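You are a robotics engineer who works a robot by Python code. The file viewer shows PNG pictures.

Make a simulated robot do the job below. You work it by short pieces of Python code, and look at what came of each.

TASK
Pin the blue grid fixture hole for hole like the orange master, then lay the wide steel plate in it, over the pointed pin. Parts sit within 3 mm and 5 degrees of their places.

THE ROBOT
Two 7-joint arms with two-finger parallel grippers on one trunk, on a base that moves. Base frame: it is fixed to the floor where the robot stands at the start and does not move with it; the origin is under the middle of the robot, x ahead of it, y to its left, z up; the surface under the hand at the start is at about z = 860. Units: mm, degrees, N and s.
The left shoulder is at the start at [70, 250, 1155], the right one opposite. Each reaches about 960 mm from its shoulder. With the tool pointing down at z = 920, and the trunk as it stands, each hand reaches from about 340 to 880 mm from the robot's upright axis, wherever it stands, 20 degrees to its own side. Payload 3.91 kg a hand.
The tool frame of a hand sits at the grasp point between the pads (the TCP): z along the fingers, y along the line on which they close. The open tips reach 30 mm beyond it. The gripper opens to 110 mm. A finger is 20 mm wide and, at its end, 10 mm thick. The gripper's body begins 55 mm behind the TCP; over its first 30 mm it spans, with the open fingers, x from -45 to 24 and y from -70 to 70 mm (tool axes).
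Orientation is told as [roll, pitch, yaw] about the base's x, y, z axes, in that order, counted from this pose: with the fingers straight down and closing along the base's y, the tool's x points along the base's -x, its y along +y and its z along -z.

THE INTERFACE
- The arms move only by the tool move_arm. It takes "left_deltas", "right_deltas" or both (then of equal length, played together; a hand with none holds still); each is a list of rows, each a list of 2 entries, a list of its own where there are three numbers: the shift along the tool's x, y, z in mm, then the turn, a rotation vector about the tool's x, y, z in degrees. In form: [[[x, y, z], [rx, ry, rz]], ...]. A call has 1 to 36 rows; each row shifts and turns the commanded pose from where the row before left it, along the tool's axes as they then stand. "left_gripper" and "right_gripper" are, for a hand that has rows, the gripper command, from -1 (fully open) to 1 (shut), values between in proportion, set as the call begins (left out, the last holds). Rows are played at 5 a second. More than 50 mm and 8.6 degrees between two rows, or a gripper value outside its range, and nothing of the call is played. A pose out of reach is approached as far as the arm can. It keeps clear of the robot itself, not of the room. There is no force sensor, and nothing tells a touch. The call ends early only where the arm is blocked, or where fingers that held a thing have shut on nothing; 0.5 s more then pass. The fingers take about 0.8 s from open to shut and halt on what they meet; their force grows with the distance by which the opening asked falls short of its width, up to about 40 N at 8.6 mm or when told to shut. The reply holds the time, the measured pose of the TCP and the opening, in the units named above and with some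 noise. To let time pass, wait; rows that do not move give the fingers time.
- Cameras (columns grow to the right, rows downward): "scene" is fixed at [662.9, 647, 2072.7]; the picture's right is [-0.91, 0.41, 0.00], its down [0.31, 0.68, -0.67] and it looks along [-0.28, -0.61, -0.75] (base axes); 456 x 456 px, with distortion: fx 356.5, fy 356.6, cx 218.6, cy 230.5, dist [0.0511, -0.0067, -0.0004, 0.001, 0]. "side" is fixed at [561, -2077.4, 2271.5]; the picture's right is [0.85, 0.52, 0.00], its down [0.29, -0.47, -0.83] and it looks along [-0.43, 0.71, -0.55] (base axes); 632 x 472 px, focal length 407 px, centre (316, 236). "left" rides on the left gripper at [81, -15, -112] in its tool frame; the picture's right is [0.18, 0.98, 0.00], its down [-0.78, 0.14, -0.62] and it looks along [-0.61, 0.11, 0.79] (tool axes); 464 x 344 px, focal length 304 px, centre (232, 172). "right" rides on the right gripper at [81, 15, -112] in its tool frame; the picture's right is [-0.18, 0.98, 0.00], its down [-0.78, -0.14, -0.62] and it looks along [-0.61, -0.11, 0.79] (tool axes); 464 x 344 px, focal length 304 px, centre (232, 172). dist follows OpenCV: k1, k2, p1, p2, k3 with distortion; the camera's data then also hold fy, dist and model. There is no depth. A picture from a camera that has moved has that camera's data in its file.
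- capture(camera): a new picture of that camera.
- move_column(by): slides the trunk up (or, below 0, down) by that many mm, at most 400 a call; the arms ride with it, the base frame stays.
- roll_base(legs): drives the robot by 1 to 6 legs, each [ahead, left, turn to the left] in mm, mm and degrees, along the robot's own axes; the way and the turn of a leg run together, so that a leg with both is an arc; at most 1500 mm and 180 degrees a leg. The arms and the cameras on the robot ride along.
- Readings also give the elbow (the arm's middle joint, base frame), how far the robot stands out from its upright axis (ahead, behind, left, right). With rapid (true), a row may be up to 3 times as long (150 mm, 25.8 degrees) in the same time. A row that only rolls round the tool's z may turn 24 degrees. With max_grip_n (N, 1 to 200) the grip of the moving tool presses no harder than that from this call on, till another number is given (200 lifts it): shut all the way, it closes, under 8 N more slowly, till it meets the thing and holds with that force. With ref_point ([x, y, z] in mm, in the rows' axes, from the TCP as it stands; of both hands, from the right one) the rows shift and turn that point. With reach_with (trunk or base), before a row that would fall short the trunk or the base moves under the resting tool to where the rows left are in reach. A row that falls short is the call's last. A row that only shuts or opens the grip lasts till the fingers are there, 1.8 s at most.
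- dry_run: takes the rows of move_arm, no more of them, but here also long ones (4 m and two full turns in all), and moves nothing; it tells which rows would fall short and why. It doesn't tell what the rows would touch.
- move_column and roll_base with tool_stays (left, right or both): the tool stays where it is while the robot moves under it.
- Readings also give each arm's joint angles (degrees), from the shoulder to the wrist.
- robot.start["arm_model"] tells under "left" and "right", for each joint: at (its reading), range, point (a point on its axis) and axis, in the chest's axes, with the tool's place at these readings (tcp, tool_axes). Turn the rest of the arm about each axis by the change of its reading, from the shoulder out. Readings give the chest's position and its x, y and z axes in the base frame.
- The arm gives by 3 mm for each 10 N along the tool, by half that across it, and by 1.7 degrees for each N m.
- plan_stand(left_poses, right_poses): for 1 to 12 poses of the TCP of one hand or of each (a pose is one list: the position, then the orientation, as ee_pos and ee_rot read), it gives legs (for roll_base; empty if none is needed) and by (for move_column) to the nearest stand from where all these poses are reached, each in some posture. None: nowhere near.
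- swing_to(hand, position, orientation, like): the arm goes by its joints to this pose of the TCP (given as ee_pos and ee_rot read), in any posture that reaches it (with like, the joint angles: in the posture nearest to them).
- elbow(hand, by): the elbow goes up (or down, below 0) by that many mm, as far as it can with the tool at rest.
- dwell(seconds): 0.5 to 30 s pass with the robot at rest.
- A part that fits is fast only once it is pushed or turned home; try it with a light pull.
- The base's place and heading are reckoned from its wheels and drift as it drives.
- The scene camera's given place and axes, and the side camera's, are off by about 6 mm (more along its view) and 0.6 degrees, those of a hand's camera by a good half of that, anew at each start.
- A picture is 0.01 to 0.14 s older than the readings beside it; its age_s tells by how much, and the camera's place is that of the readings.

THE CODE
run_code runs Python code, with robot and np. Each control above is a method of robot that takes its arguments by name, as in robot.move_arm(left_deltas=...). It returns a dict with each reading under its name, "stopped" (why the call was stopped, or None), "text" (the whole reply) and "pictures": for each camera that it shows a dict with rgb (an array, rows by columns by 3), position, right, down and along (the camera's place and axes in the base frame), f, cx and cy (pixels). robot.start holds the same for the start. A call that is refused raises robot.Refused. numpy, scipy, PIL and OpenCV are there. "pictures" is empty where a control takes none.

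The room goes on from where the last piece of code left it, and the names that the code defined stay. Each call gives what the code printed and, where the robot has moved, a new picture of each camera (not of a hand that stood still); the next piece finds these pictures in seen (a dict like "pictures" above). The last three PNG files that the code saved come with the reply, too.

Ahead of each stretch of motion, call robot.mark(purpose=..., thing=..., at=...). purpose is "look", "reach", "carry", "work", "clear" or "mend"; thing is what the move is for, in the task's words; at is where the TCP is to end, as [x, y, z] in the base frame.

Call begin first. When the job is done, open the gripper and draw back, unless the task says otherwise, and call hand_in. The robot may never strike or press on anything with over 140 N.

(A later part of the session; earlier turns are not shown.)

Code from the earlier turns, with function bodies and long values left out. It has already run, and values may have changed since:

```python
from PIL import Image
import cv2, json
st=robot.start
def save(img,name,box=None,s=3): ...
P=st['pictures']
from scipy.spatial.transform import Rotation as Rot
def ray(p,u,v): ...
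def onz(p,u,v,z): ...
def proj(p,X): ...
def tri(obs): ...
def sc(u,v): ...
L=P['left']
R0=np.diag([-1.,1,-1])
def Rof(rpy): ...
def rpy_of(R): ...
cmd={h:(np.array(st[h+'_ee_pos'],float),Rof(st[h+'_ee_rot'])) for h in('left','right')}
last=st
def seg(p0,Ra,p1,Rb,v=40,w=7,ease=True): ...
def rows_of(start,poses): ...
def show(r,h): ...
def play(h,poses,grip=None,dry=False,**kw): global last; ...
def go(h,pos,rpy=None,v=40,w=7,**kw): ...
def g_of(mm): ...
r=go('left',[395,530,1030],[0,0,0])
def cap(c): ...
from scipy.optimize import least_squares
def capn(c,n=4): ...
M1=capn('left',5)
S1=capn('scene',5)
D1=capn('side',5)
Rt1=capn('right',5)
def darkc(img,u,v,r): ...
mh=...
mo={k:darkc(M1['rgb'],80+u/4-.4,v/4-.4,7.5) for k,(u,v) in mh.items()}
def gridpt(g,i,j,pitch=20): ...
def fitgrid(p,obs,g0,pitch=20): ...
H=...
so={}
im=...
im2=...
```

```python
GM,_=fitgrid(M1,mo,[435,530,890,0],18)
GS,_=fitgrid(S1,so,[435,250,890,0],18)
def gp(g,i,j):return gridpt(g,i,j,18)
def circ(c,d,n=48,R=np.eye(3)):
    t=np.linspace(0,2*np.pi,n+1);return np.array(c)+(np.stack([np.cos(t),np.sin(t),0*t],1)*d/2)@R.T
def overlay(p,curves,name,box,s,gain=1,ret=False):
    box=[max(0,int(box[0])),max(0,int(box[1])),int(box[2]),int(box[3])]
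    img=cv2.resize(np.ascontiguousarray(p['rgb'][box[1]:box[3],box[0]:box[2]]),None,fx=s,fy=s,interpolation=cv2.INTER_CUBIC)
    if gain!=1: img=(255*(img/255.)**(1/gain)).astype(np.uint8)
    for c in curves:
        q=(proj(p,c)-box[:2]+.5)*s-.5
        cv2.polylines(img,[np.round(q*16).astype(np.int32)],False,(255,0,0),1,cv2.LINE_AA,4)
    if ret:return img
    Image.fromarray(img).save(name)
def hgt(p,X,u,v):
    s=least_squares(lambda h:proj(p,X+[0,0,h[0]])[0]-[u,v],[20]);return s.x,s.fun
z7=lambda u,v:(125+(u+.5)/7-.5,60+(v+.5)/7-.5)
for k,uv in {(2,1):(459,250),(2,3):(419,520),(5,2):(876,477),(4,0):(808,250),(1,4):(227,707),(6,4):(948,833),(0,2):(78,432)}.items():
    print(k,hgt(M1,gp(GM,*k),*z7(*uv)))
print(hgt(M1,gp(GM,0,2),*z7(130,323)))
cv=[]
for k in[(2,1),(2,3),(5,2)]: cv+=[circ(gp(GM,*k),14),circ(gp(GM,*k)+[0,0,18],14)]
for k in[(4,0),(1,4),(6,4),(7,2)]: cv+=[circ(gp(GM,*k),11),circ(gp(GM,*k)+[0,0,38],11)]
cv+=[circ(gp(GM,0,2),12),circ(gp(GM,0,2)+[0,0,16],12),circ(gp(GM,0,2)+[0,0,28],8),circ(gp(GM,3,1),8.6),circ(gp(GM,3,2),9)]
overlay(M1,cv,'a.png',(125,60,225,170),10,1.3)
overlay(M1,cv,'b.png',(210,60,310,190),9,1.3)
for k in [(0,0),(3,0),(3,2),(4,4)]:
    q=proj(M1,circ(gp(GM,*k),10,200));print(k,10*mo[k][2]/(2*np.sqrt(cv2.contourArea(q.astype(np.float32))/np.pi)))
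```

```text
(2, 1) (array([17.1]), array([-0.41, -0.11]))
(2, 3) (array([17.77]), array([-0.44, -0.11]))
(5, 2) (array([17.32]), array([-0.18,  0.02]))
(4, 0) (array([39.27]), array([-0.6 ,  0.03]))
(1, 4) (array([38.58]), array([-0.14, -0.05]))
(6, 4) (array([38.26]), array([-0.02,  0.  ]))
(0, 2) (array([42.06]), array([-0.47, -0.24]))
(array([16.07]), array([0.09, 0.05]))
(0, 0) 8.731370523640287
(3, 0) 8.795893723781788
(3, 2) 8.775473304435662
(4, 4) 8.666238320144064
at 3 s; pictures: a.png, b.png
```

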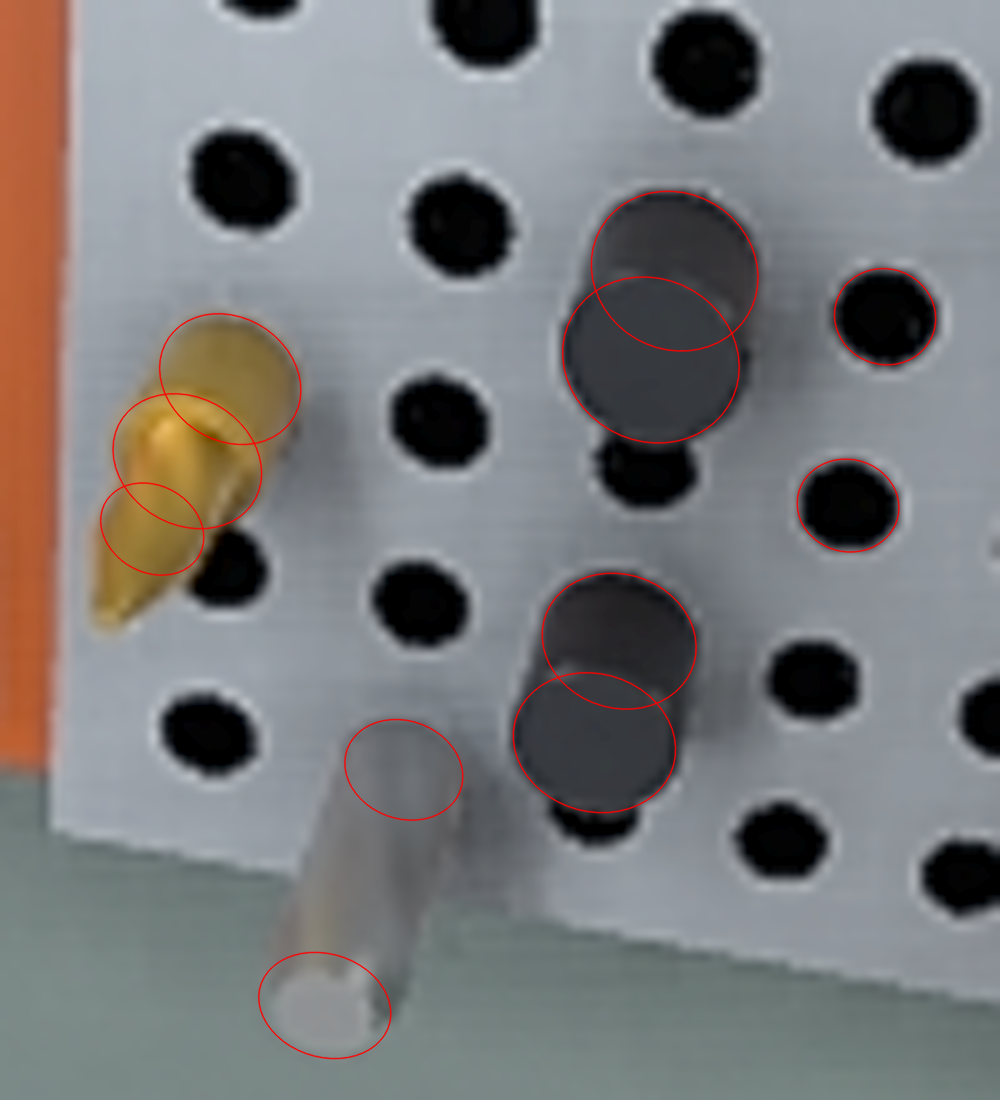

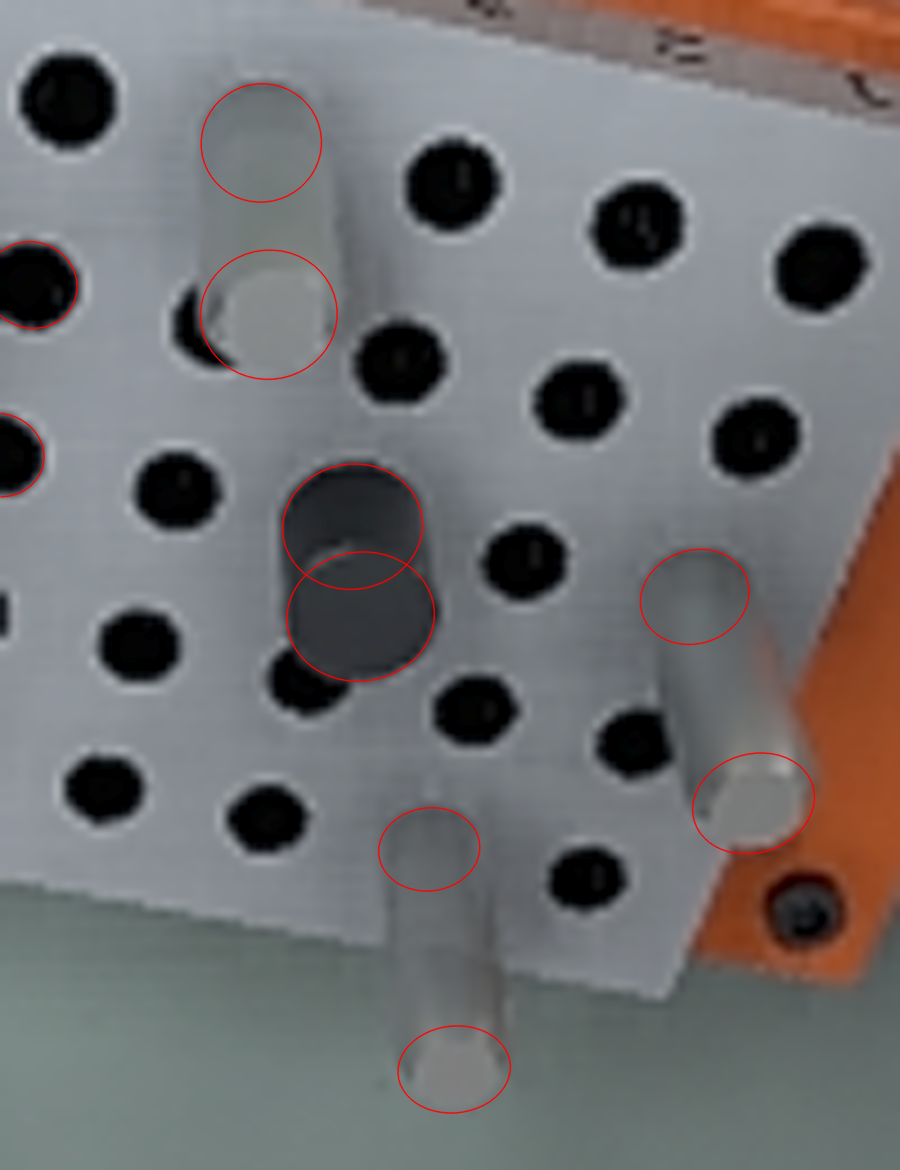

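```python
z7s=lambda u,v:(160+(u+.5)/7-.5,260+(v+.5)/7-.5)
for n,(u,v,z) in dict(s1=(186,165,918),s2=(213,230,918),s3=(327,265,918),s4=(270,365,918),g=(297,222,896),h1=(272,174,880),h2=(245,331,880),h3=(358,370,880),b1=(147,313,892),b2=(669,474,892)).items(): print(n,onz(S1,*z7s(u,v),z))
print('b3',onz(S1,106.5,320,892))
for i in range(3):
    r=robot.capture(camera='right');print(r['right_ee_pos'],r['right_ee_rot'],r['left_ee_pos'],r['pictures']['right']['position'],list(r['pictures']['right']['along']))
go('left',[445,435,1005],[0,-25,-90],dry=True)
def drypath(h,pts):
    poses=[(np.array(p[:3],float),Rof(p[3:] if len(p)>3 else [0,0,0])) for p in pts]
    r=robot.dry_run(**{h+'_deltas':rows_of(cmd[h],poses)});print(r['text'])
drypath('right',[[400,-20,1030],[410,-10,930],[410,-10,1000],[470,296,1000],[470,296,945],[470,296,1000],[302,168,980],[302,168,905],[302,168,980],[415,225,980],[415,225,930],[415,225,1000],[775,-82,980],[775,-82,905]])
```

```text
s1 [461.8  -95.23 918.  ]
s2 [463.38 -50.73 918.  ]
s3 [416.21  -5.64 918.  ]
s4 [465.98  36.28 918.  ]
g [415.88 -49.66 896.  ]
h1 [413.24 -93.94 880.  ]
h2 [464.05  -8.12 880.  ]
h3 [418.15  38.25 880.  ]
b1 [509.62 -33.28 892.  ]
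b2 [299.99 163.28 892.  ]
b3 [774.04 -84.75 892.  ]
Traceback (most recent call last):
  File "code7", line 6, in <module>
    r=robot.capture(camera='right');print(r['right_ee_pos'],r['right_ee_rot'],r['left_ee_pos'],r['pictures']['right']['position'],list(r['pictures']['right']['along']))
                                          ~^^^^^^^^^^^^^^^^
KeyError: 'right_ee_pos'
at 3 s; pictures: none, as the robot has not moved
```

```python
for i in range(3):
    r=robot.capture(camera='right');print(r.keys(),r['pictures']['right']['position'],r['pictures']['right']['along'].tolist())
go('left',[445,435,1005],[0,-25,-90],dry=True)
def drypath(h,pts):
    poses=[(np.array(p[:3],float),Rof(p[3:] if len(p)>3 else [0,0,0])) for p in pts]
    r=robot.dry_run(**{h+'_deltas':rows_of(cmd[h],poses)});print(r['text'])
drypath('right',[[400,-20,1030],[410,-10,930],[410,-10,1000],[470,296,1000],[470,296,945],[470,296,1000],[302,168,980],[302,168,905],[302,168,980],[415,225,980],[415,225,930],[415,225,1000],[775,-82,980],[775,-82,905]])
```

```text
dict_keys(['stopped', 'text', 'taken', 'pictures']) [ 402.2 -113.4 1261.6] [0.6039, -0.1106, -0.7894]
dict_keys(['stopped', 'text', 'taken', 'pictures']) [ 402.2 -113.4 1261.6] [0.6039, -0.1106, -0.7894]
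dict_keys(['stopped', 'text', 'taken', 'pictures']) [ 402.2 -113.4 1261.6] [0.6039, -0.1106, -0.7894]
every row is in reach
every row is in reach
at 3 s; pictures: scene, side
```

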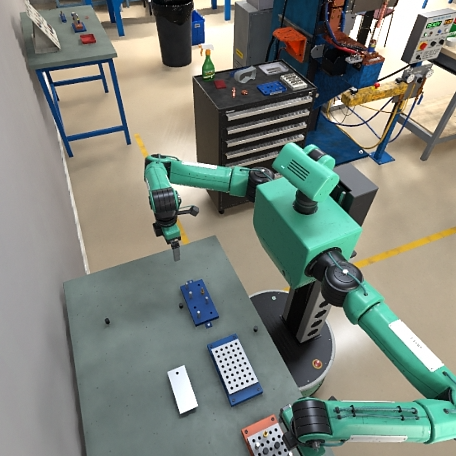

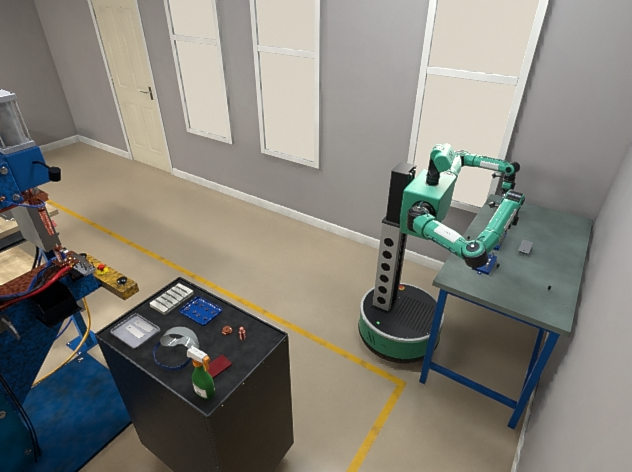

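```python
print(darkc(P['right']['rgb'],315,28,12),darkc(Rt1['rgb'],315,28,12),Rt1['position'],P['right']['along'].tolist())
def go2(tl,tr,gl=None,gr=None,v=40,w=7,**kw):
    global last
    T={'left':tl,'right':tr};n=0
    for h,t in T.items(): n=max(n,len(seg(*cmd[h],np.array(t[0],float),Rof(t[1]),v,w)))
    wts=np.array([.5]+[1]*(n-2)+[.5]);s=np.cumsum(wts)/wts.sum();a={};new={}
    for h,t in T.items():
        p0,Ra=cmd[h];p1=np.array(t[0],float);rv=Rot.from_matrix(Ra.T@Rof(t[1])).as_rotvec()
        poses=[(p0+(p1-p0)*k,Ra@Rot.from_rotvec(rv*k).as_matrix()) for k in s]
        a[h+'_deltas']=rows_of(cmd[h],poses);new[h]=poses[-1]
    if gl is not None:a['left_gripper']=gl
    if gr is not None:a['right_gripper']=gr
    r=robot.move_arm(**a,**kw);last=r;cmd.update(new)
    for h in T:show(r,h)
    if r['stopped']:print(r['text'])
    return r
robot.mark(purpose="reach",thing="steel pin in the rack",at=[416,-10,1030])
r=go2(([445,435,1005],[0,-25,-90]),([416,-10,1030],[0,0,0]),gr=g_of(70))
print(r['pictures'].keys())
V={}
V['r1']=capn('right');V['l1']=capn('left')
print(V['r1']['position'],r['pictures']['right']['position'],V['r1']['sd'])
save(V['r1']['rgb'],'a.png',(80,0,400,230),4)
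save(V['l1']['rgb'],'b.png',(80,0,464,230),3.4)
```

```text
(np.float64(313.4498600273184), np.float64(26.914366471471272), np.float64(13.095359351026516)) (np.float64(313.0469068836369), np.float64(27.274983856386413), np.float64(13.015120597722897)) [ 402.2 -113.4 1261.6] [0.6045, -0.1104, -0.789]
left t 6.9 pos [ 443.8  436.2 1006.5] rot [ -0.3 -25.  -89.8] open 109.9 cmd [ 445.  435. 1005.] stopped None q [ 80.5  88.9 -76.2 113.6 114.2 -83.6 -65.6]
right t 6.9 pos [ 413.6  -10.8 1031. ] rot [-0.2  0.2  0. ] open 70.0 cmd [ 416.  -10. 1030.] stopped None q [ 95.6  21.8 -84.7 119.9 -81.8  93.8 -81.3]
dict_keys([])
Traceback (most recent call last):
  File "code9", line 23, in <module>
    print(V['r1']['position'],r['pictures']['right']['position'],V['r1']['sd'])
                              ~~~~~~~~~~~~~^^^^^^^^^
KeyError: 'right'
at 7 s; pictures: scene, right, left, side
```

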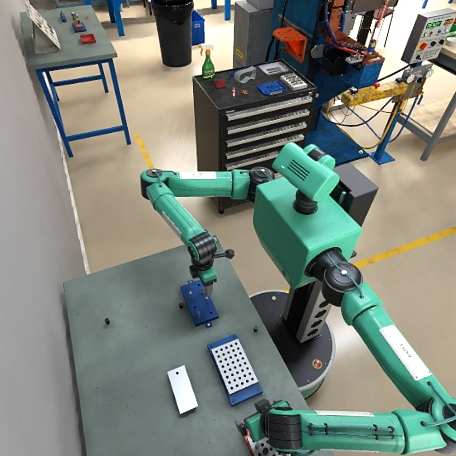

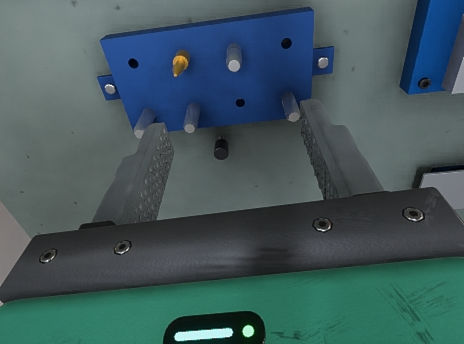

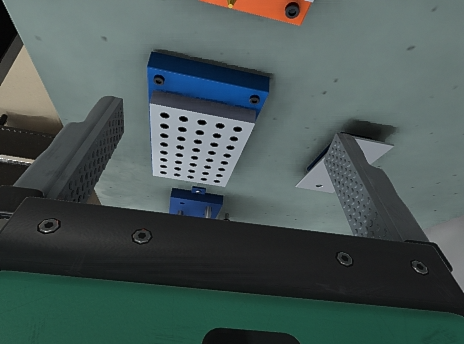

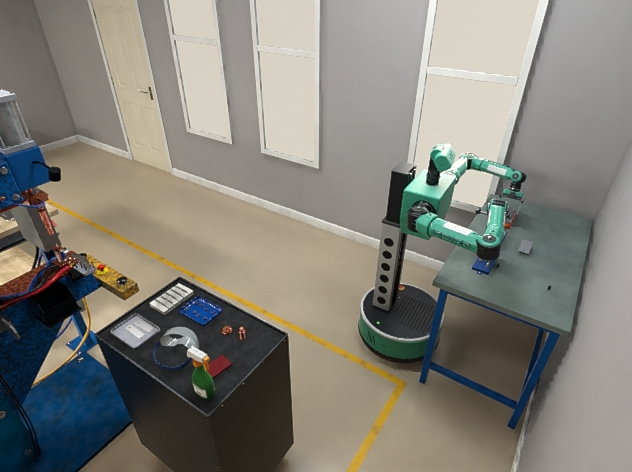

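```python
print(V['r1']['position'],V['r1']['sd'],seen['right']['position'],V['l1']['position'],seen['left']['position'])
save(V['r1']['rgb'],'a.png',(80,0,400,230),4)
overlay(V['l1'],[],'b.png',(130,30,410,230),4.5,1.3)
overlay(V['r1'],[],'c.png',(360,0,464,200),5,1.3)
```

```text
[ 332.2    5.3 1142.4] [0. 0. 0.] [ 332.2    5.3 1142.4] [ 430.8  555.6 1074.9] [ 430.8  555.6 1074.9]
at 7 s; pictures: a.png, b.png, c.png
```

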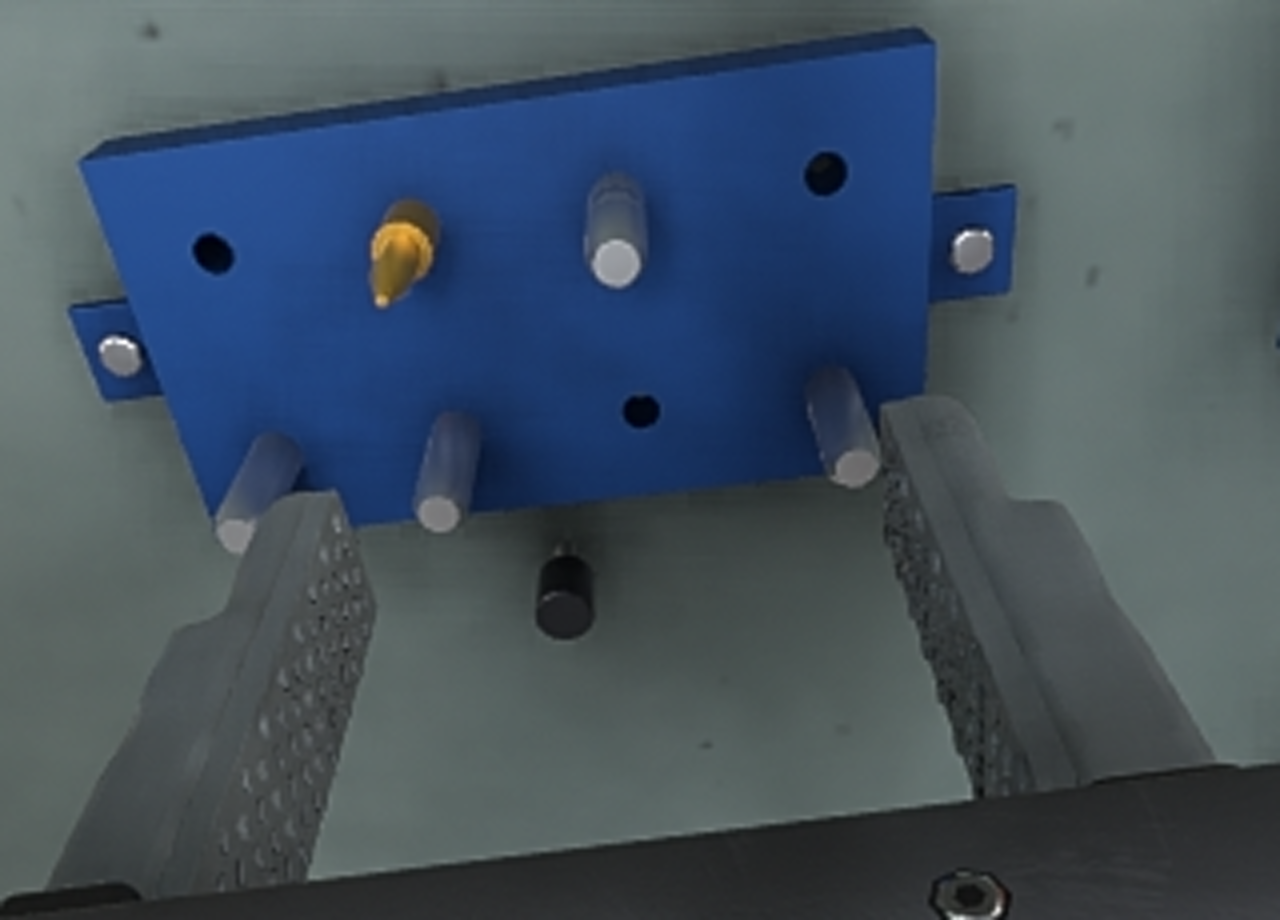

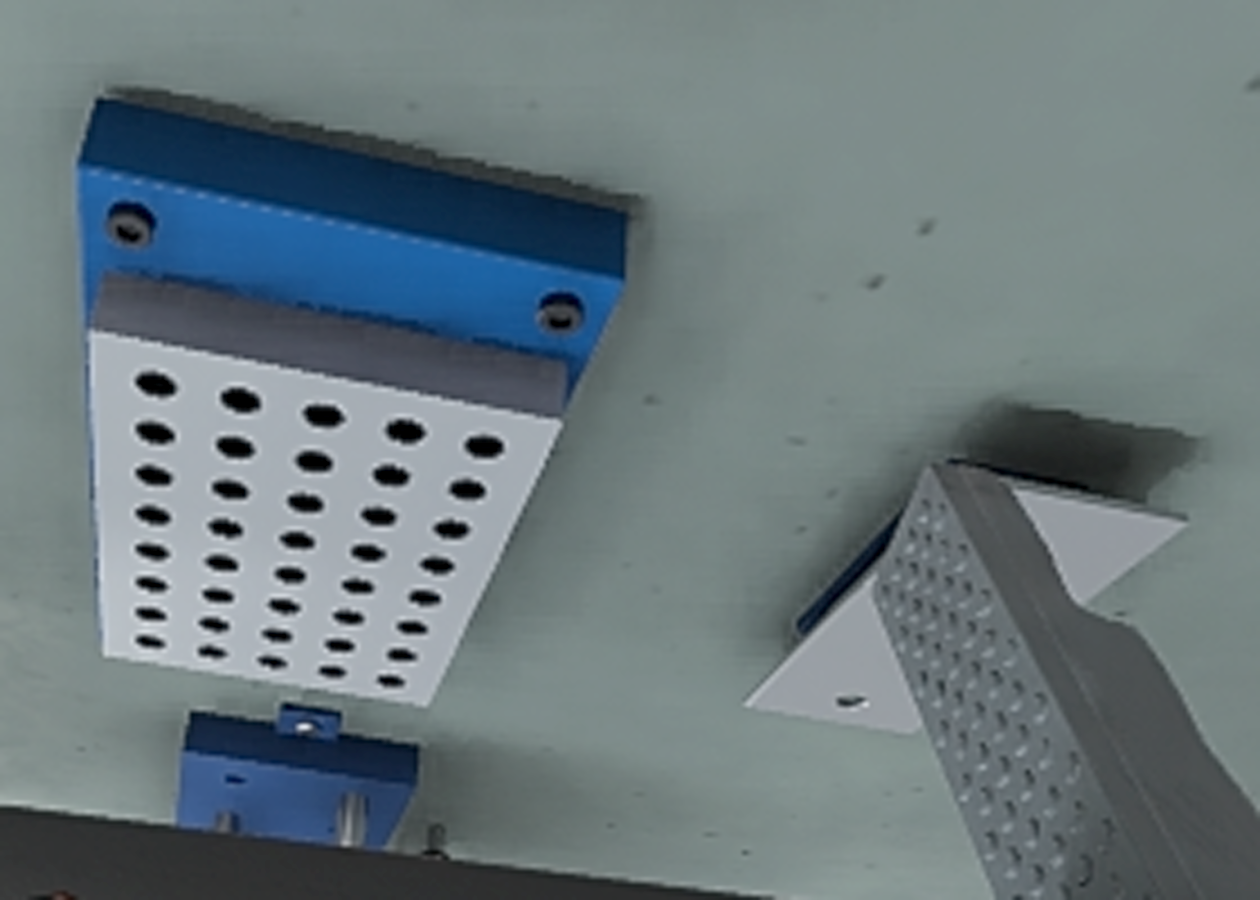

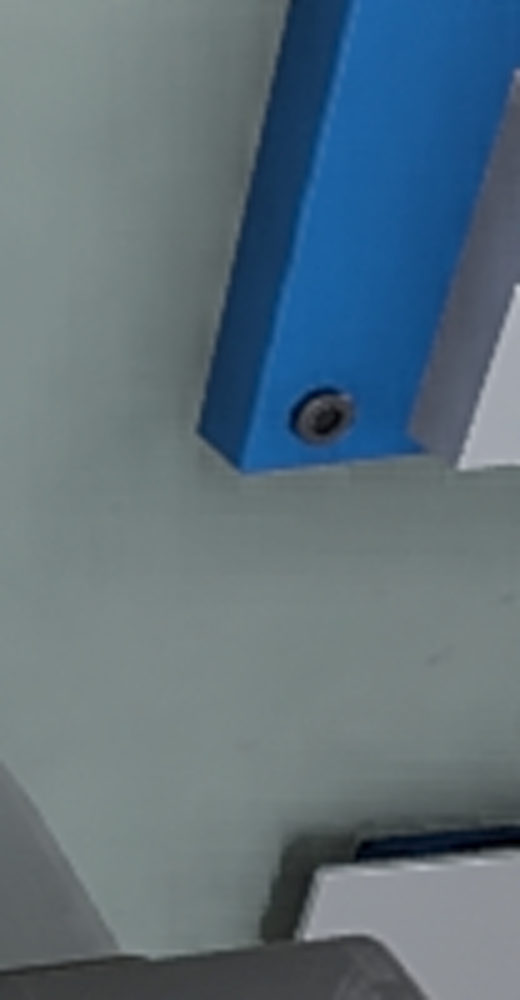

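```python
def toolcam(h):
    p=st['pictures'][h];R=Rof(st[h+'_ee_rot'])
    s=1 if h=='right' else -1
    pos=np.array([81.,15*s,-112])
    al=R.T@p['along'];ri=R.T@p['right'];ri[2]=0;ri/=np.linalg.norm(ri)
    return dict(position=R.T@(p['position']-st[h+'_ee_pos']),right=R.T@p['right'],down=R.T@p['down'],along=al,f=p['f'],cx=p['cx'],cy=p['cy'])
TC={h:toolcam(h) for h in('left','right')}
np.set_printoptions(precision=3);print(TC);np.set_printoptions(precision=2)
def fing(o): return [np.array([[10,s*o/2,-10],[10,s*o/2,30],[-10,s*o/2,30],[-10,s*o/2,-10]]) for s in(-1,1)]+[np.array([[10,s*o/2,30],[10,s*(o/2+10),30]]) for s in(-1,1)]
a=overlay(dict(TC['right'],rgb=Rt1['rgb']),fing(110.2),'',(90,110,170,200),7,1.3,True)
b=overlay(dict(TC['right'],rgb=Rt1['rgb']),fing(110.2),'',(320,80,400,170),7,1.3,True)
c=overlay(dict(TC['right'],rgb=V['r1']['rgb']),fing(70),'',(120,110,200,200),7,1.3,True)
d=overlay(dict(TC['right'],rgb=V['r1']['rgb']),fing(70),'',(280,80,360,170),7,1.3,True)
Image.fromarray(np.vstack([np.hstack([a,b]),np.hstack([c,d])])).save('a.png')
z4=lambda u,v:(80+(u+.5)/4-.5,(v+.5)/4-.5)
r1=V['r1']
rk={'h1':darkc(r1['rgb'],*z4(212,253),8),'h2':darkc(r1['rgb'],*z4(641,411),7),'h3':darkc(r1['rgb'],*z4(825,173),8)}
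for n,(u,v) in dict(h1=(272,174),h2=(245,331),h3=(358,370)).items(): print(n,tri([(S1,*z7s(u,v)),(r1,*rk[n][:2])]),onz(r1,*rk[n][:2],878))
for n,(a,b) in dict(s1=((186,165),(235,535)),s2=((213,230),(439,513)),s3=((327,265),(616,263)),s4=((270,365),(856,467)),b1=((147,313),(565,616))).items():
    rk[n]=z4(*b);print(n,tri([(S1,*z7s(*a)),(r1,*z4(*b))]),onz(r1,*z4(*b),916))
print(tri([(Rt1,295+20.5-.45,8+22-.45),(r1,*rk['b1'])]))
print(tri([(V['l1'],130+236/4.5-.4,30+779/4.5-.4),(r1,*rk['h3'][:2])]))
```

```text
{'left': {'position': array([  81.7,  -13.8, -111.2]), 'right': array([0.177, 0.984, 0.   ]), 'down': array([-0.777,  0.14 , -0.614]), 'along': array([-0.604,  0.108,  0.789]), 'f': 304.3, 'cx': 232.0, 'cy': 172.0}, 'right': {'position': array([  82.595,   15.5  , -111.556]), 'right': array([-0.179,  0.984,  0.   ]), 'down': array([-0.775, -0.14 , -0.616]), 'along': array([-0.606, -0.11 ,  0.788]), 'f': 304.3, 'cx': 232.0, 'cy': 172.0}}
h1 (array([ 408.24, -104.03,  859.75]), [np.float64(2.333651207150412), np.float64(2.333651207150437)]) [402.19 -94.86 878.  ]
h2 (array([460.78, -12.44, 868.1 ]), [np.float64(2.4074875101769706), np.float64(2.407487510177034)]) [454.45 -10.02 878.  ]
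h3 (array([413.84,  35.19, 869.91]), [np.float64(3.020956293206645), np.float64(3.0209562932067233)]) [409.01  36.05 878.  ]
s1 (array([ 458.52, -106.29,  899.69]), [np.float64(0.6160134663680731), np.float64(0.6160134663682596)]) [449.76 -98.18 916.  ]
s2 (array([460.24, -58.48, 902.6 ]), [np.float64(1.4476125454793805), np.float64(1.4476125454793711)]) [452.24 -53.66 916.  ]
s3 (array([412.12, -10.04, 906.26]), [np.float64(2.6204452447951683), np.float64(2.6204452447950786)]) [406.95  -7.6  916.  ]
s4 (array([462.94,  33.18, 908.37]), [np.float64(2.333685182574971), np.float64(2.3336851825749503)]) [456.88  33.81 916.  ]
b1 (array([507.68, -39.54, 879.5 ]), [np.float64(0.8945225531533957), np.float64(0.8945225531534315)]) [482.78 -32.64 916.  ]
(array([501.59, -36.7 , 888.75]), [np.float64(0.7999077401930991), np.float64(0.7999077401931717)])
(array([409.36,  35.75, 879.78]), [np.float64(0.8416837993906973), np.float64(0.8416837993906473)])
at 7 s; pictures: a.png
```

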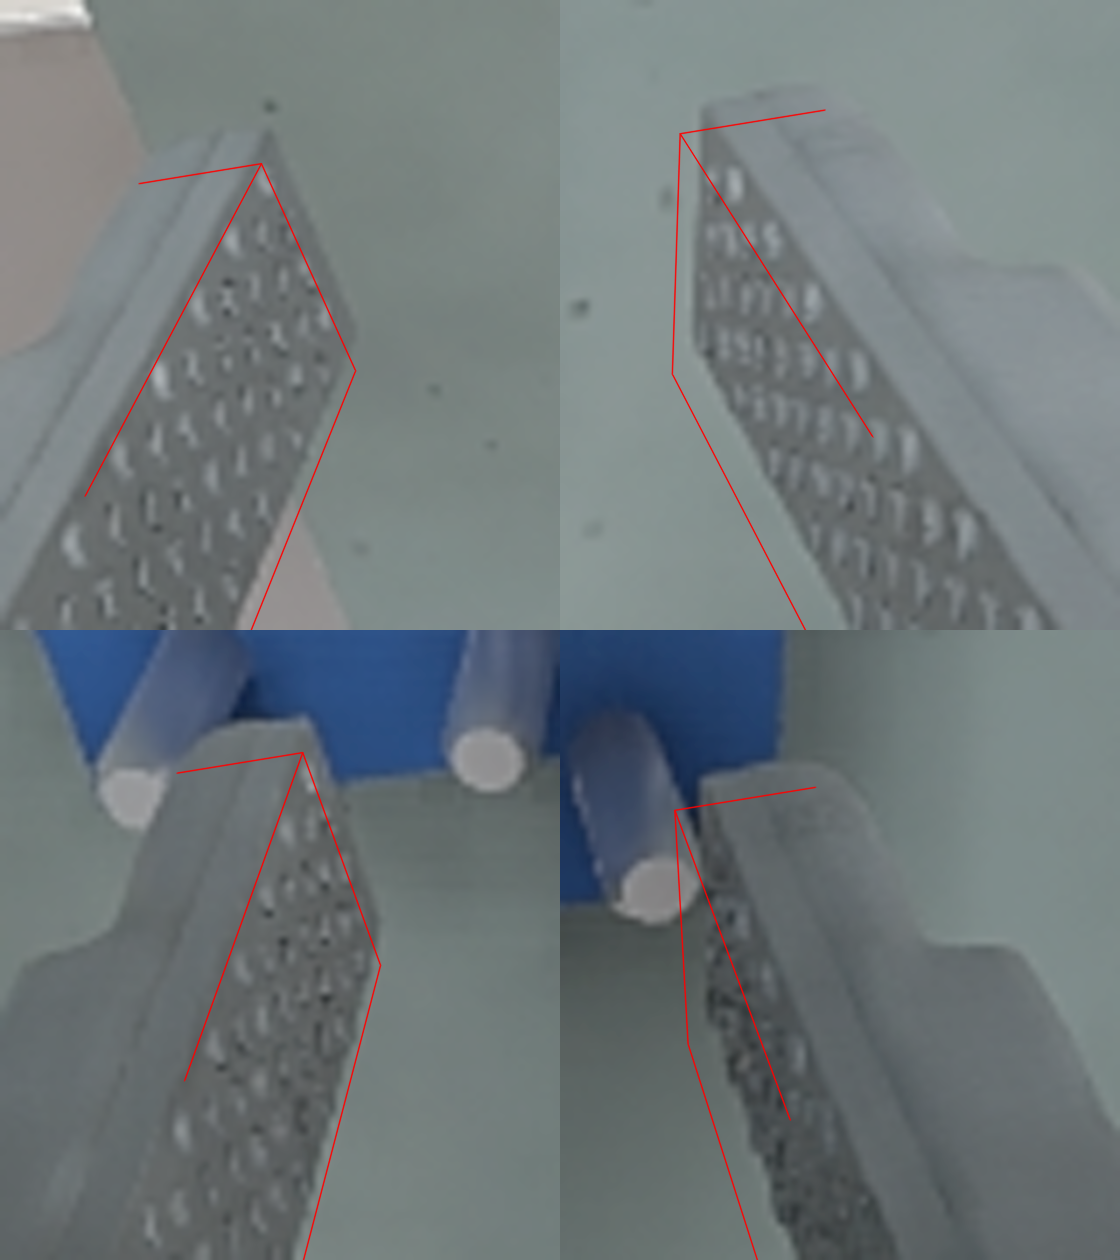

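```python
def zz(b,u,v,s=7):return (b[0]+(u+.5)/s-.5,b[1]+(v+.5)/s-.5)
fo=[([10,-55.1,30],zz((90,110),269,131)),([-10,-55.1,30],zz((90,110),356,335)),([10,55.1,30],zz((320,80),143,106)),([-10,55.1,30],zz((320,80),133,340)),
([10,-35,30],zz((120,110),306,88)),([-10,-35,30],zz((120,110),379,295)),([10,35,30],zz((280,80),140,147)),([-10,35,30],zz((280,80),147,380))]
def adj(p,x):
    R=Rot.from_rotvec(np.radians(x[3:6])).as_matrix()
    q=dict(p);q['position']=p['position']+x[:3]
    for k in('right','down','along'):q[k]=R@p[k]
    return q
for wt in(100,1.2):
    s=least_squares(lambda x:np.concatenate([proj(adj(TC['right'],x),np.array(X,float))[0]-u for X,u in fo]+[x[3:]*wt]),np.zeros(6))
    print(s.x,s.fun,adj(TC['right'],s.x)['position'])
CR=adj(TC['right'],s.x)
l1=V['l1']
H=cv2.getPerspectiveTransform(np.float32([[7,0],[7,4],[0,0],[0,4]]),np.float32([zz((130,30),*a,4.5) for a in[(156,384),(484,446),(150,641),(390,681)]]))
o4={k:cv2.perspectiveTransform(np.float32([[k]]),H)[0,0] for k in[(7,0),(7,4),(0,0),(0,4)]}
GL,e=fitgrid(l1,o4,[430,250,896,0],18);print(GL,e)
from scipy.ndimage import map_coordinates
def gray(p):return p['rgb'].astype(float).mean(2)
def samp(g,uv,order=1):return map_coordinates(g,[uv[...,1],uv[...,0]],order=order,mode='nearest')
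def holec(p,X,g=None,R=7.0):
    # rectified centroid of a dark hole; returns pixel, diameter, quality
    if g is None:g=gray(p)
    t=np.arange(-R-1,R+1.01,.2);xx,yy=np.meshgrid(t,t);rr=np.hypot(xx,yy);X=np.array(X,float)
    for _ in range(4):
        uv=proj(p,X+np.stack([xx.ravel(),yy.ravel(),0*xx.ravel()],1))
        if uv.min()<0 or uv[:,0].max()>g.shape[1]-1 or uv[:,1].max()>g.shape[0]-1:return None
        I=samp(g,uv).reshape(xx.shape);ring=I[(rr>R-.5)&(rr<R+1)];bg=np.median(ring);lo=np.percentile(I[rr<3],30)
        if bg-lo<25:return None
        w=np.clip((bg*.75+lo*.25-I)/(.5*(bg-lo)),0,1)*(rr<=R)
        X=X+[(w*xx).sum()/w.sum(),(w*yy).sum()/w.sum(),0]
    d=2*np.sqrt(w.sum()*.04/np.pi)
    err=np.abs(w-(rr<d/2))[np.abs(rr-d/2)>.6].sum()*.04
    return (*proj(p,X)[0],d,err,(np.percentile(ring,3)-lo)/(bg-lo))
lo_={(i,j):holec(l1,gp(GL,i,j)) for i in range(8) for j in range(5)}
GL,e=fitgrid(l1,lo_,GL,18);print(GL,e,np.mean([o[2] for o in lo_.values()]))
s=least_squares(lambda x:np.concatenate([proj(adj(l1,x),gp(GL,*k))[0]-o[:2] for k,o in lo_.items()]),np.zeros(6));print(s.x,np.sqrt(np.mean(s.fun**2)))
s=least_squares(lambda x:np.concatenate([proj(adj(M1,x),gp(GM,*k))[0]-o[:2] for k,o in mo.items()]),np.zeros(6));print(s.x,np.sqrt(np.mean(s.fun**2)))
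for n in('h1','h2','h3'):
    o=holec(r1,onz(r1,*rk[n][:2],877));print(n,np.array(o),onz(r1,*o[:2],877))
```

```text
[-2.76 -1.45  0.16  0.   -0.   -0.  ] [-0.66 -0.13  0.48  0.99 -0.04 -1.66  0.01  0.09  0.41  0.01  1.15  1.52
 -0.94 -0.7  -0.24  0.21  0.03 -0.01 -0.07] [  79.83   14.05 -111.4 ]
[-1.51 -1.83  0.84  0.08 -0.48 -0.38] [-0.76 -0.77  0.26  0.3   0.22 -0.91 -0.09  0.64  0.43 -0.4   1.01  1.03
 -0.68 -0.23 -0.3   0.52  0.09 -0.57 -0.45] [  81.08   13.67 -110.72]
[423.7  247.17 897.3   -2.67] 0.09013636433426013
[423.77 247.49 897.6   -2.63] 0.06884996836021758 8.200226013796325
[-0.9   0.04  0.31  0.04 -0.23  0.04] 0.04364011459529976
[ 0.13 -1.6  -0.08  0.32  0.02  0.1 ] 0.06876235723607253
h1 [132.87  63.04   8.28   0.     0.97] [402.49 -95.24 877.  ]
h2 [239.85 102.46   8.32   0.04   0.91] [454.95 -10.09 877.  ]
h3 [285.95  43.1    8.55   0.     0.93] [409.35  36.15 877.  ]
at 7 s; pictures: none, as the robot has not moved
```

```python
NOM={'right':np.array([81.4,15,-111.6]),'left':np.array([81.4,-15,-111.6])}
CAL={'right':CR,'left':dict(TC['left'],position=NOM['left'])}
def axes(p):
    A=np.stack([p['right'],p['down'],p['along']],1);u,_,vt=np.linalg.svd(A);return u@vt
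def tcp_from(p,h):
    R=axes(p)@axes(TC[h]).T;return p['position']-R@NOM[h],R
def wcam(pos,R,h,rgb=None):
    C=CAL[h];A=R@axes(C)
    return dict(position=pos+R@C['position'],right=A[:,0],down=A[:,1],along=A[:,2],f=C['f'],cx=C['cx'],cy=C['cy'],rgb=rgb,tcp=pos,R=R)
def look(h,name,n=4):
    p=capn(h,n);a,Ra=tcp_from(p,h);b=np.array(last[h+'_ee_pos']);rb=np.array(last[h+'_ee_rot'])
    w=wcam((a+b)/2,Rof((rpy_of(Ra)+rb)/2),h,p['rgb']);w['cmd']=cmd[h];V[name]=w
    print(name,'tcp(cam)',a,rpy_of(Ra),'read',b,rb)
    return w
r1=look('right','r1')
for n in('h1','h2','h3'):print(n,onz(r1,*rk[n][:2],876))
for n in('s1','s2','s3','s4'):print(n,onz(r1,*rk[n],914))
s3=onz(r1,*rk['s3'],914)
robot.mark(purpose="reach",thing="steel pin in the rack",at=[float(s3[0]),float(s3[1]),926])
r=go('right',[s3[0]+1,s3[1],957],grip=g_of(28),v=30)
r2=look('right','r2')
overlay(r2,[circ(s3,9),circ(s3-[0,0,38],12)],'a.png',(100,0,380,200),4,1.2)
```

```text
r1 tcp(cam) [ 413.23   -9.79 1030.54] [-0.1   0.2   0.08] read [ 413.6  -10.8 1031. ] [-0.2  0.2  0. ]
h1 [406.09 -97.52 876.  ]
h2 [458.38 -11.69 876.  ]
h3 [412.11  34.47 876.  ]
s1 [ 454.12 -100.83  914.  ]
s2 [456.32 -55.77 914.  ]
s3 [410.1   -9.45 914.  ]
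s4 [460.4   32.67 914.  ]
right t 8.3 pos [409.9 -11.  957.9] rot [-0.1  0.1 -0.1] open 28.7 cmd [411.1   -9.45 957.  ] stopped None q [ 89.8  22.1 -91.1 121.6 -90.9  88.9 -80.4]
r2 tcp(cam) [409.17 -11.73 958.7 ] [0.05 0.13 0.12] read [409.9 -11.  957.9] [-0.1  0.1 -0.1]
at 8 s; pictures: scene, right, side, a.png
```

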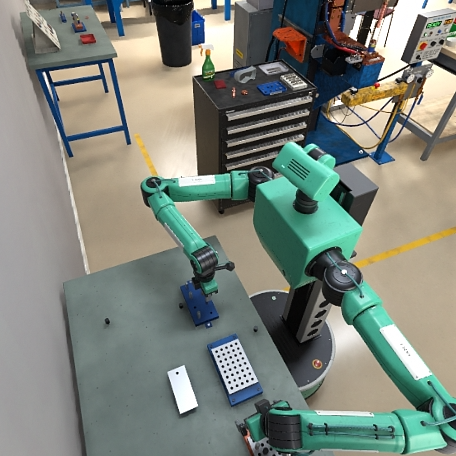

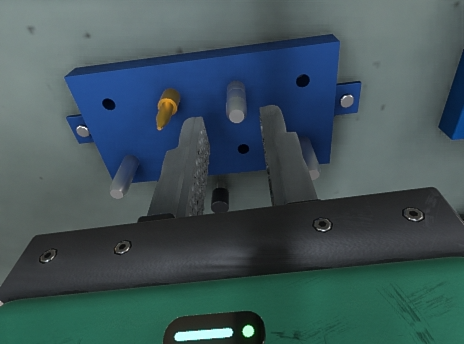

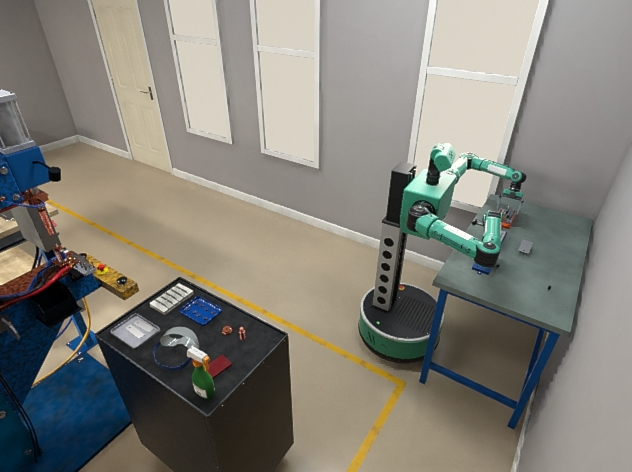

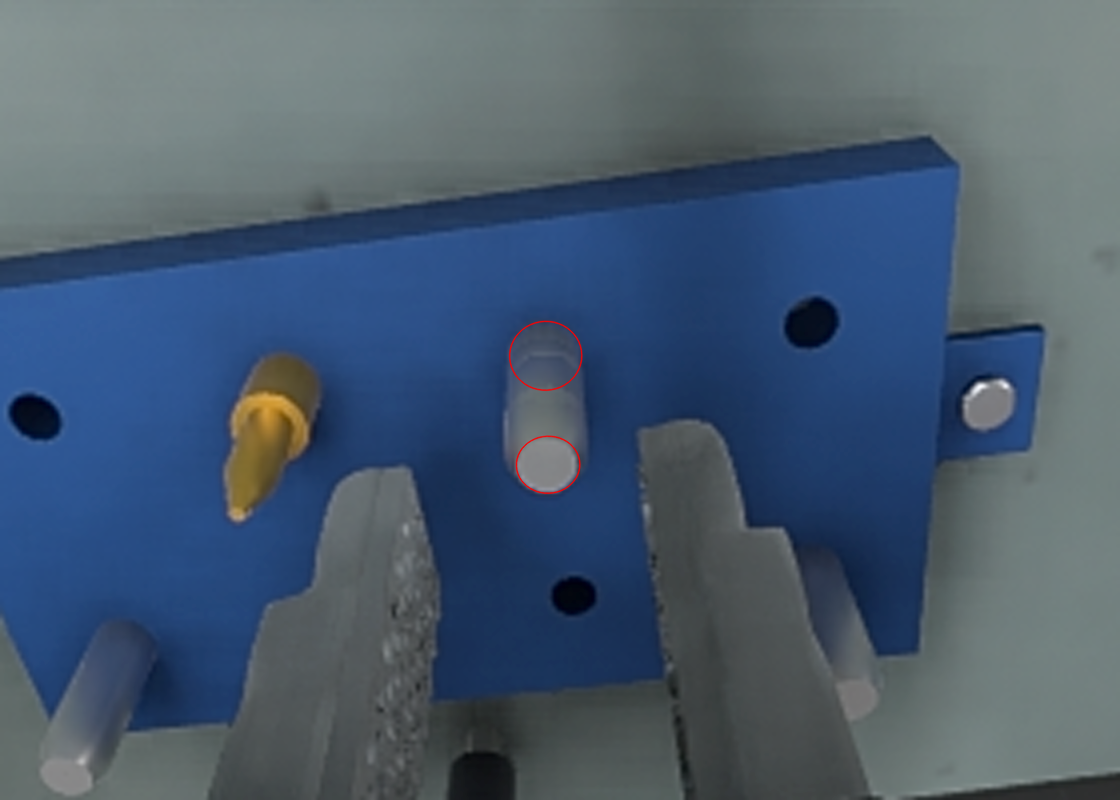

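```python
print((proj(CR,np.array([[10,-14.35,30],[10,14.35,30]]))-[100,0]+.5)*4)
def rkpt(g,i,j):
    a=np.radians(g[3]);return np.array(g[:3])+np.array([np.cos(a),np.sin(a),0])*(j-.5)*g[4]+np.array([-np.sin(a),np.cos(a),0])*(i-1.5)*44
hk={'h1':(0,0),'h2':(2,1),'h3':(3,0)}
for p in(r1,r2):
    ob={k:holec(p,onz(r1,*rk[n][:2],876)) for n,k in hk.items()}
    s=least_squares(lambda g:np.concatenate([proj(p,rkpt(g,*k))[0]-o[:2] for k,o in ob.items()]),[433,-30,876,-2,48]);print(s.x,s.fun,rkpt(s.x,2,0))
RK=s.x
tgt=rkpt(RK,2,0)+[0,0,50]
d=tgt-r2['tcp'];print(d)
assert np.abs(d[:2]).max()<3.5 and -35<d[2]<-29
r=go('right',cmd['right'][0]+d,v=15)
r3=look('right','r3')
overlay(r3,[circ(rkpt(RK,2,0)+[0,0,38],9),circ(rkpt(RK,2,0),12),circ(r3['tcp']-[0,0,12],3)],'a.png',(100,0,380,220),4,1.2)
```

```text
[[410.98 464.57]
 [632.55 429.5 ]]
[433.19 -32.59 876.25  -2.61  48.28] [ 0.01  0.01 -0.03  0.    0.02 -0.01] [410.08  -9.51 876.25]
[433.06 -32.85 876.21  -2.67  48.32] [-0.   -0.    0.01 -0.   -0.01  0.  ] [409.95  -9.75 876.21]
[  0.41   1.61 -32.09]
right t 9.4 pos [411.4  -8.9 924.9] rot [ 0.   0.1 -0.1] open 28.7 cmd [411.51  -7.83 924.91] stopped None q [ 87.   21.7 -93.7 120.8 -95.   87.1 -80.6]
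r3 tcp(cam) [410.28 -10.35 926.49] [ 0.04  0.21 -0.02] read [411.4  -8.9 924.9] [ 0.   0.1 -0.1]
at 9 s; pictures: scene, right, side, a.png
```

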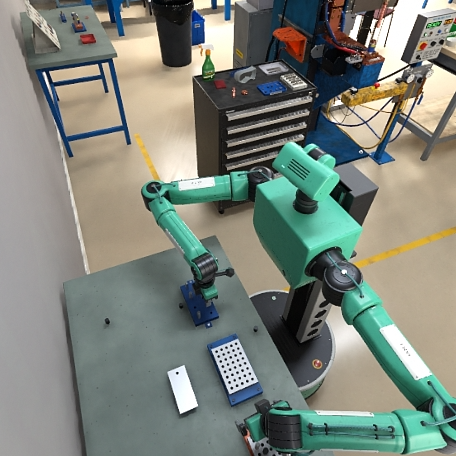

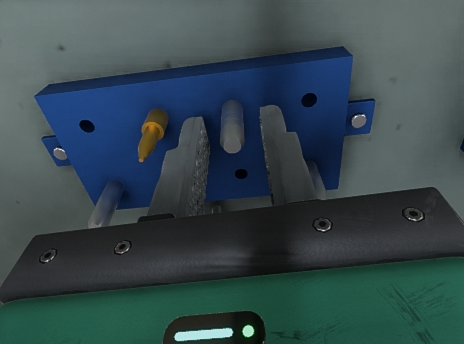

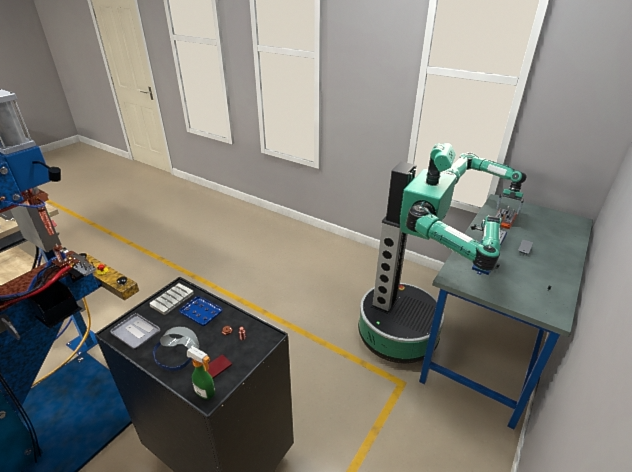

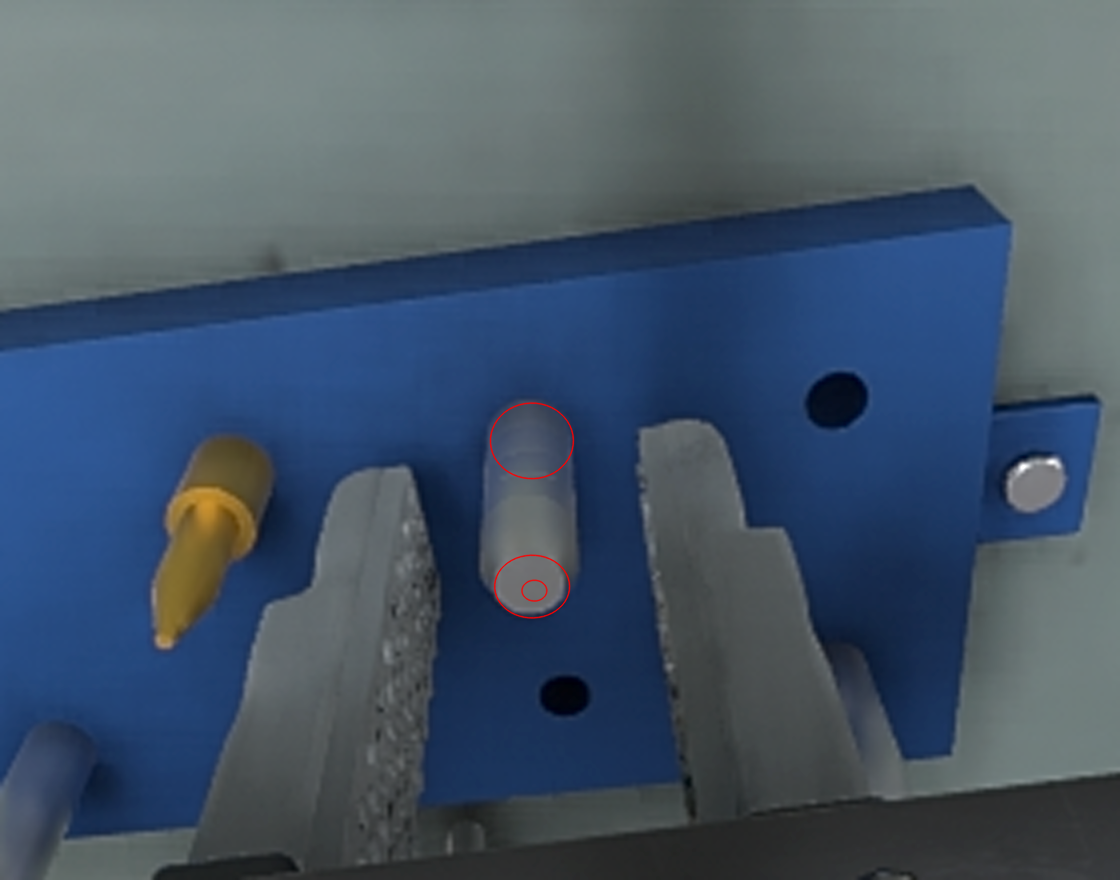

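```python
def locate(p,pts,rotw=.3,verbose=True,R=7.0,minq=.6):
    g=gray(p);q=p
    for it in range(2):
        ob=[]
        for X in pts:
            try:o=holec(q,X,g,R)
            except Exception:o=None
            if o and 7.6<o[2]<9.3 and o[3]<.3 and o[4]>minq:ob.append((X,np.array(o[:2])))
        f=lambda x:np.concatenate([proj(adj(p,x),X)[0]-u for X,u in ob]+[x[3:]*rotw,x[:3]*.01])
        s=least_squares(f,np.zeros(6),loss='soft_l1',f_scale=.2);q=adj(p,s.x)
    if 'tcp' in p:
        dR=Rot.from_rotvec(np.radians(s.x[3:])).as_matrix()
        q['R']=dR@p['R'];q['tcp']=q['position']+dR@(p['tcp']-p['position'])
    q['n']=len(ob);q['rms']=np.sqrt(np.mean(s.fun[:-6]**2)) if ob else 9
    if verbose:print('located n',len(ob),'rms %.3f'%q['rms'],'adj',s.x,'tcp',q.get('tcp'))
    return q
def intool(p,X):return p['R'].T@(np.array(X)-p['tcp'])
def inworld(p,x):return p['tcp']+p['R']@np.array(x,float)
free=[(0,0),(2,1),(3,0)]
q=locate(r3,[rkpt(RK,*k) for k in free]);print(intool(q,rkpt(RK,2,0)))
def grip(h,g,**kw):return play(h,[cmd[h]],grip=g,**kw)
grip('right',1)
r4=look('right','r4')
q=locate(r4,[rkpt(RK,*k) for k in free]);sh=intool(q,rkpt(RK,2,0));print(sh)
overlay(q,[circ(rkpt(RK,2,0)+[0,0,38],9),circ(rkpt(RK,2,0),12)],'a.png',(180,80,290,180),9,1.2)
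```

```text
located n 3 rms 0.015 adj [ 0.53  0.33  0.38  0.02 -0.02 -0.01] tcp [411.41  -9.27 926.09]
[ 1.34 -0.52 49.88]
right t 10.0 pos [409.4 -10.  924.6] rot [-0.2 -0.1  0. ] open 10.3 cmd [411.51  -7.83 924.91] stopped None q [ 87.1  21.4 -93.9 120.9 -95.1  87.4 -80.3]
r4 tcp(cam) [410.59  -8.29 926.34] [-0.18 -0.13  0.12] read [409.4 -10.  924.6] [-0.2 -0.1  0. ]
located n 2 rms 0.001 adj [ 0.8   0.17  0.9   0.04 -0.01 -0.07] tcp [410.78  -9.   926.37]
[ 0.94 -0.61 50.15]
at 10 s; pictures: scene, right, side, a.png
```

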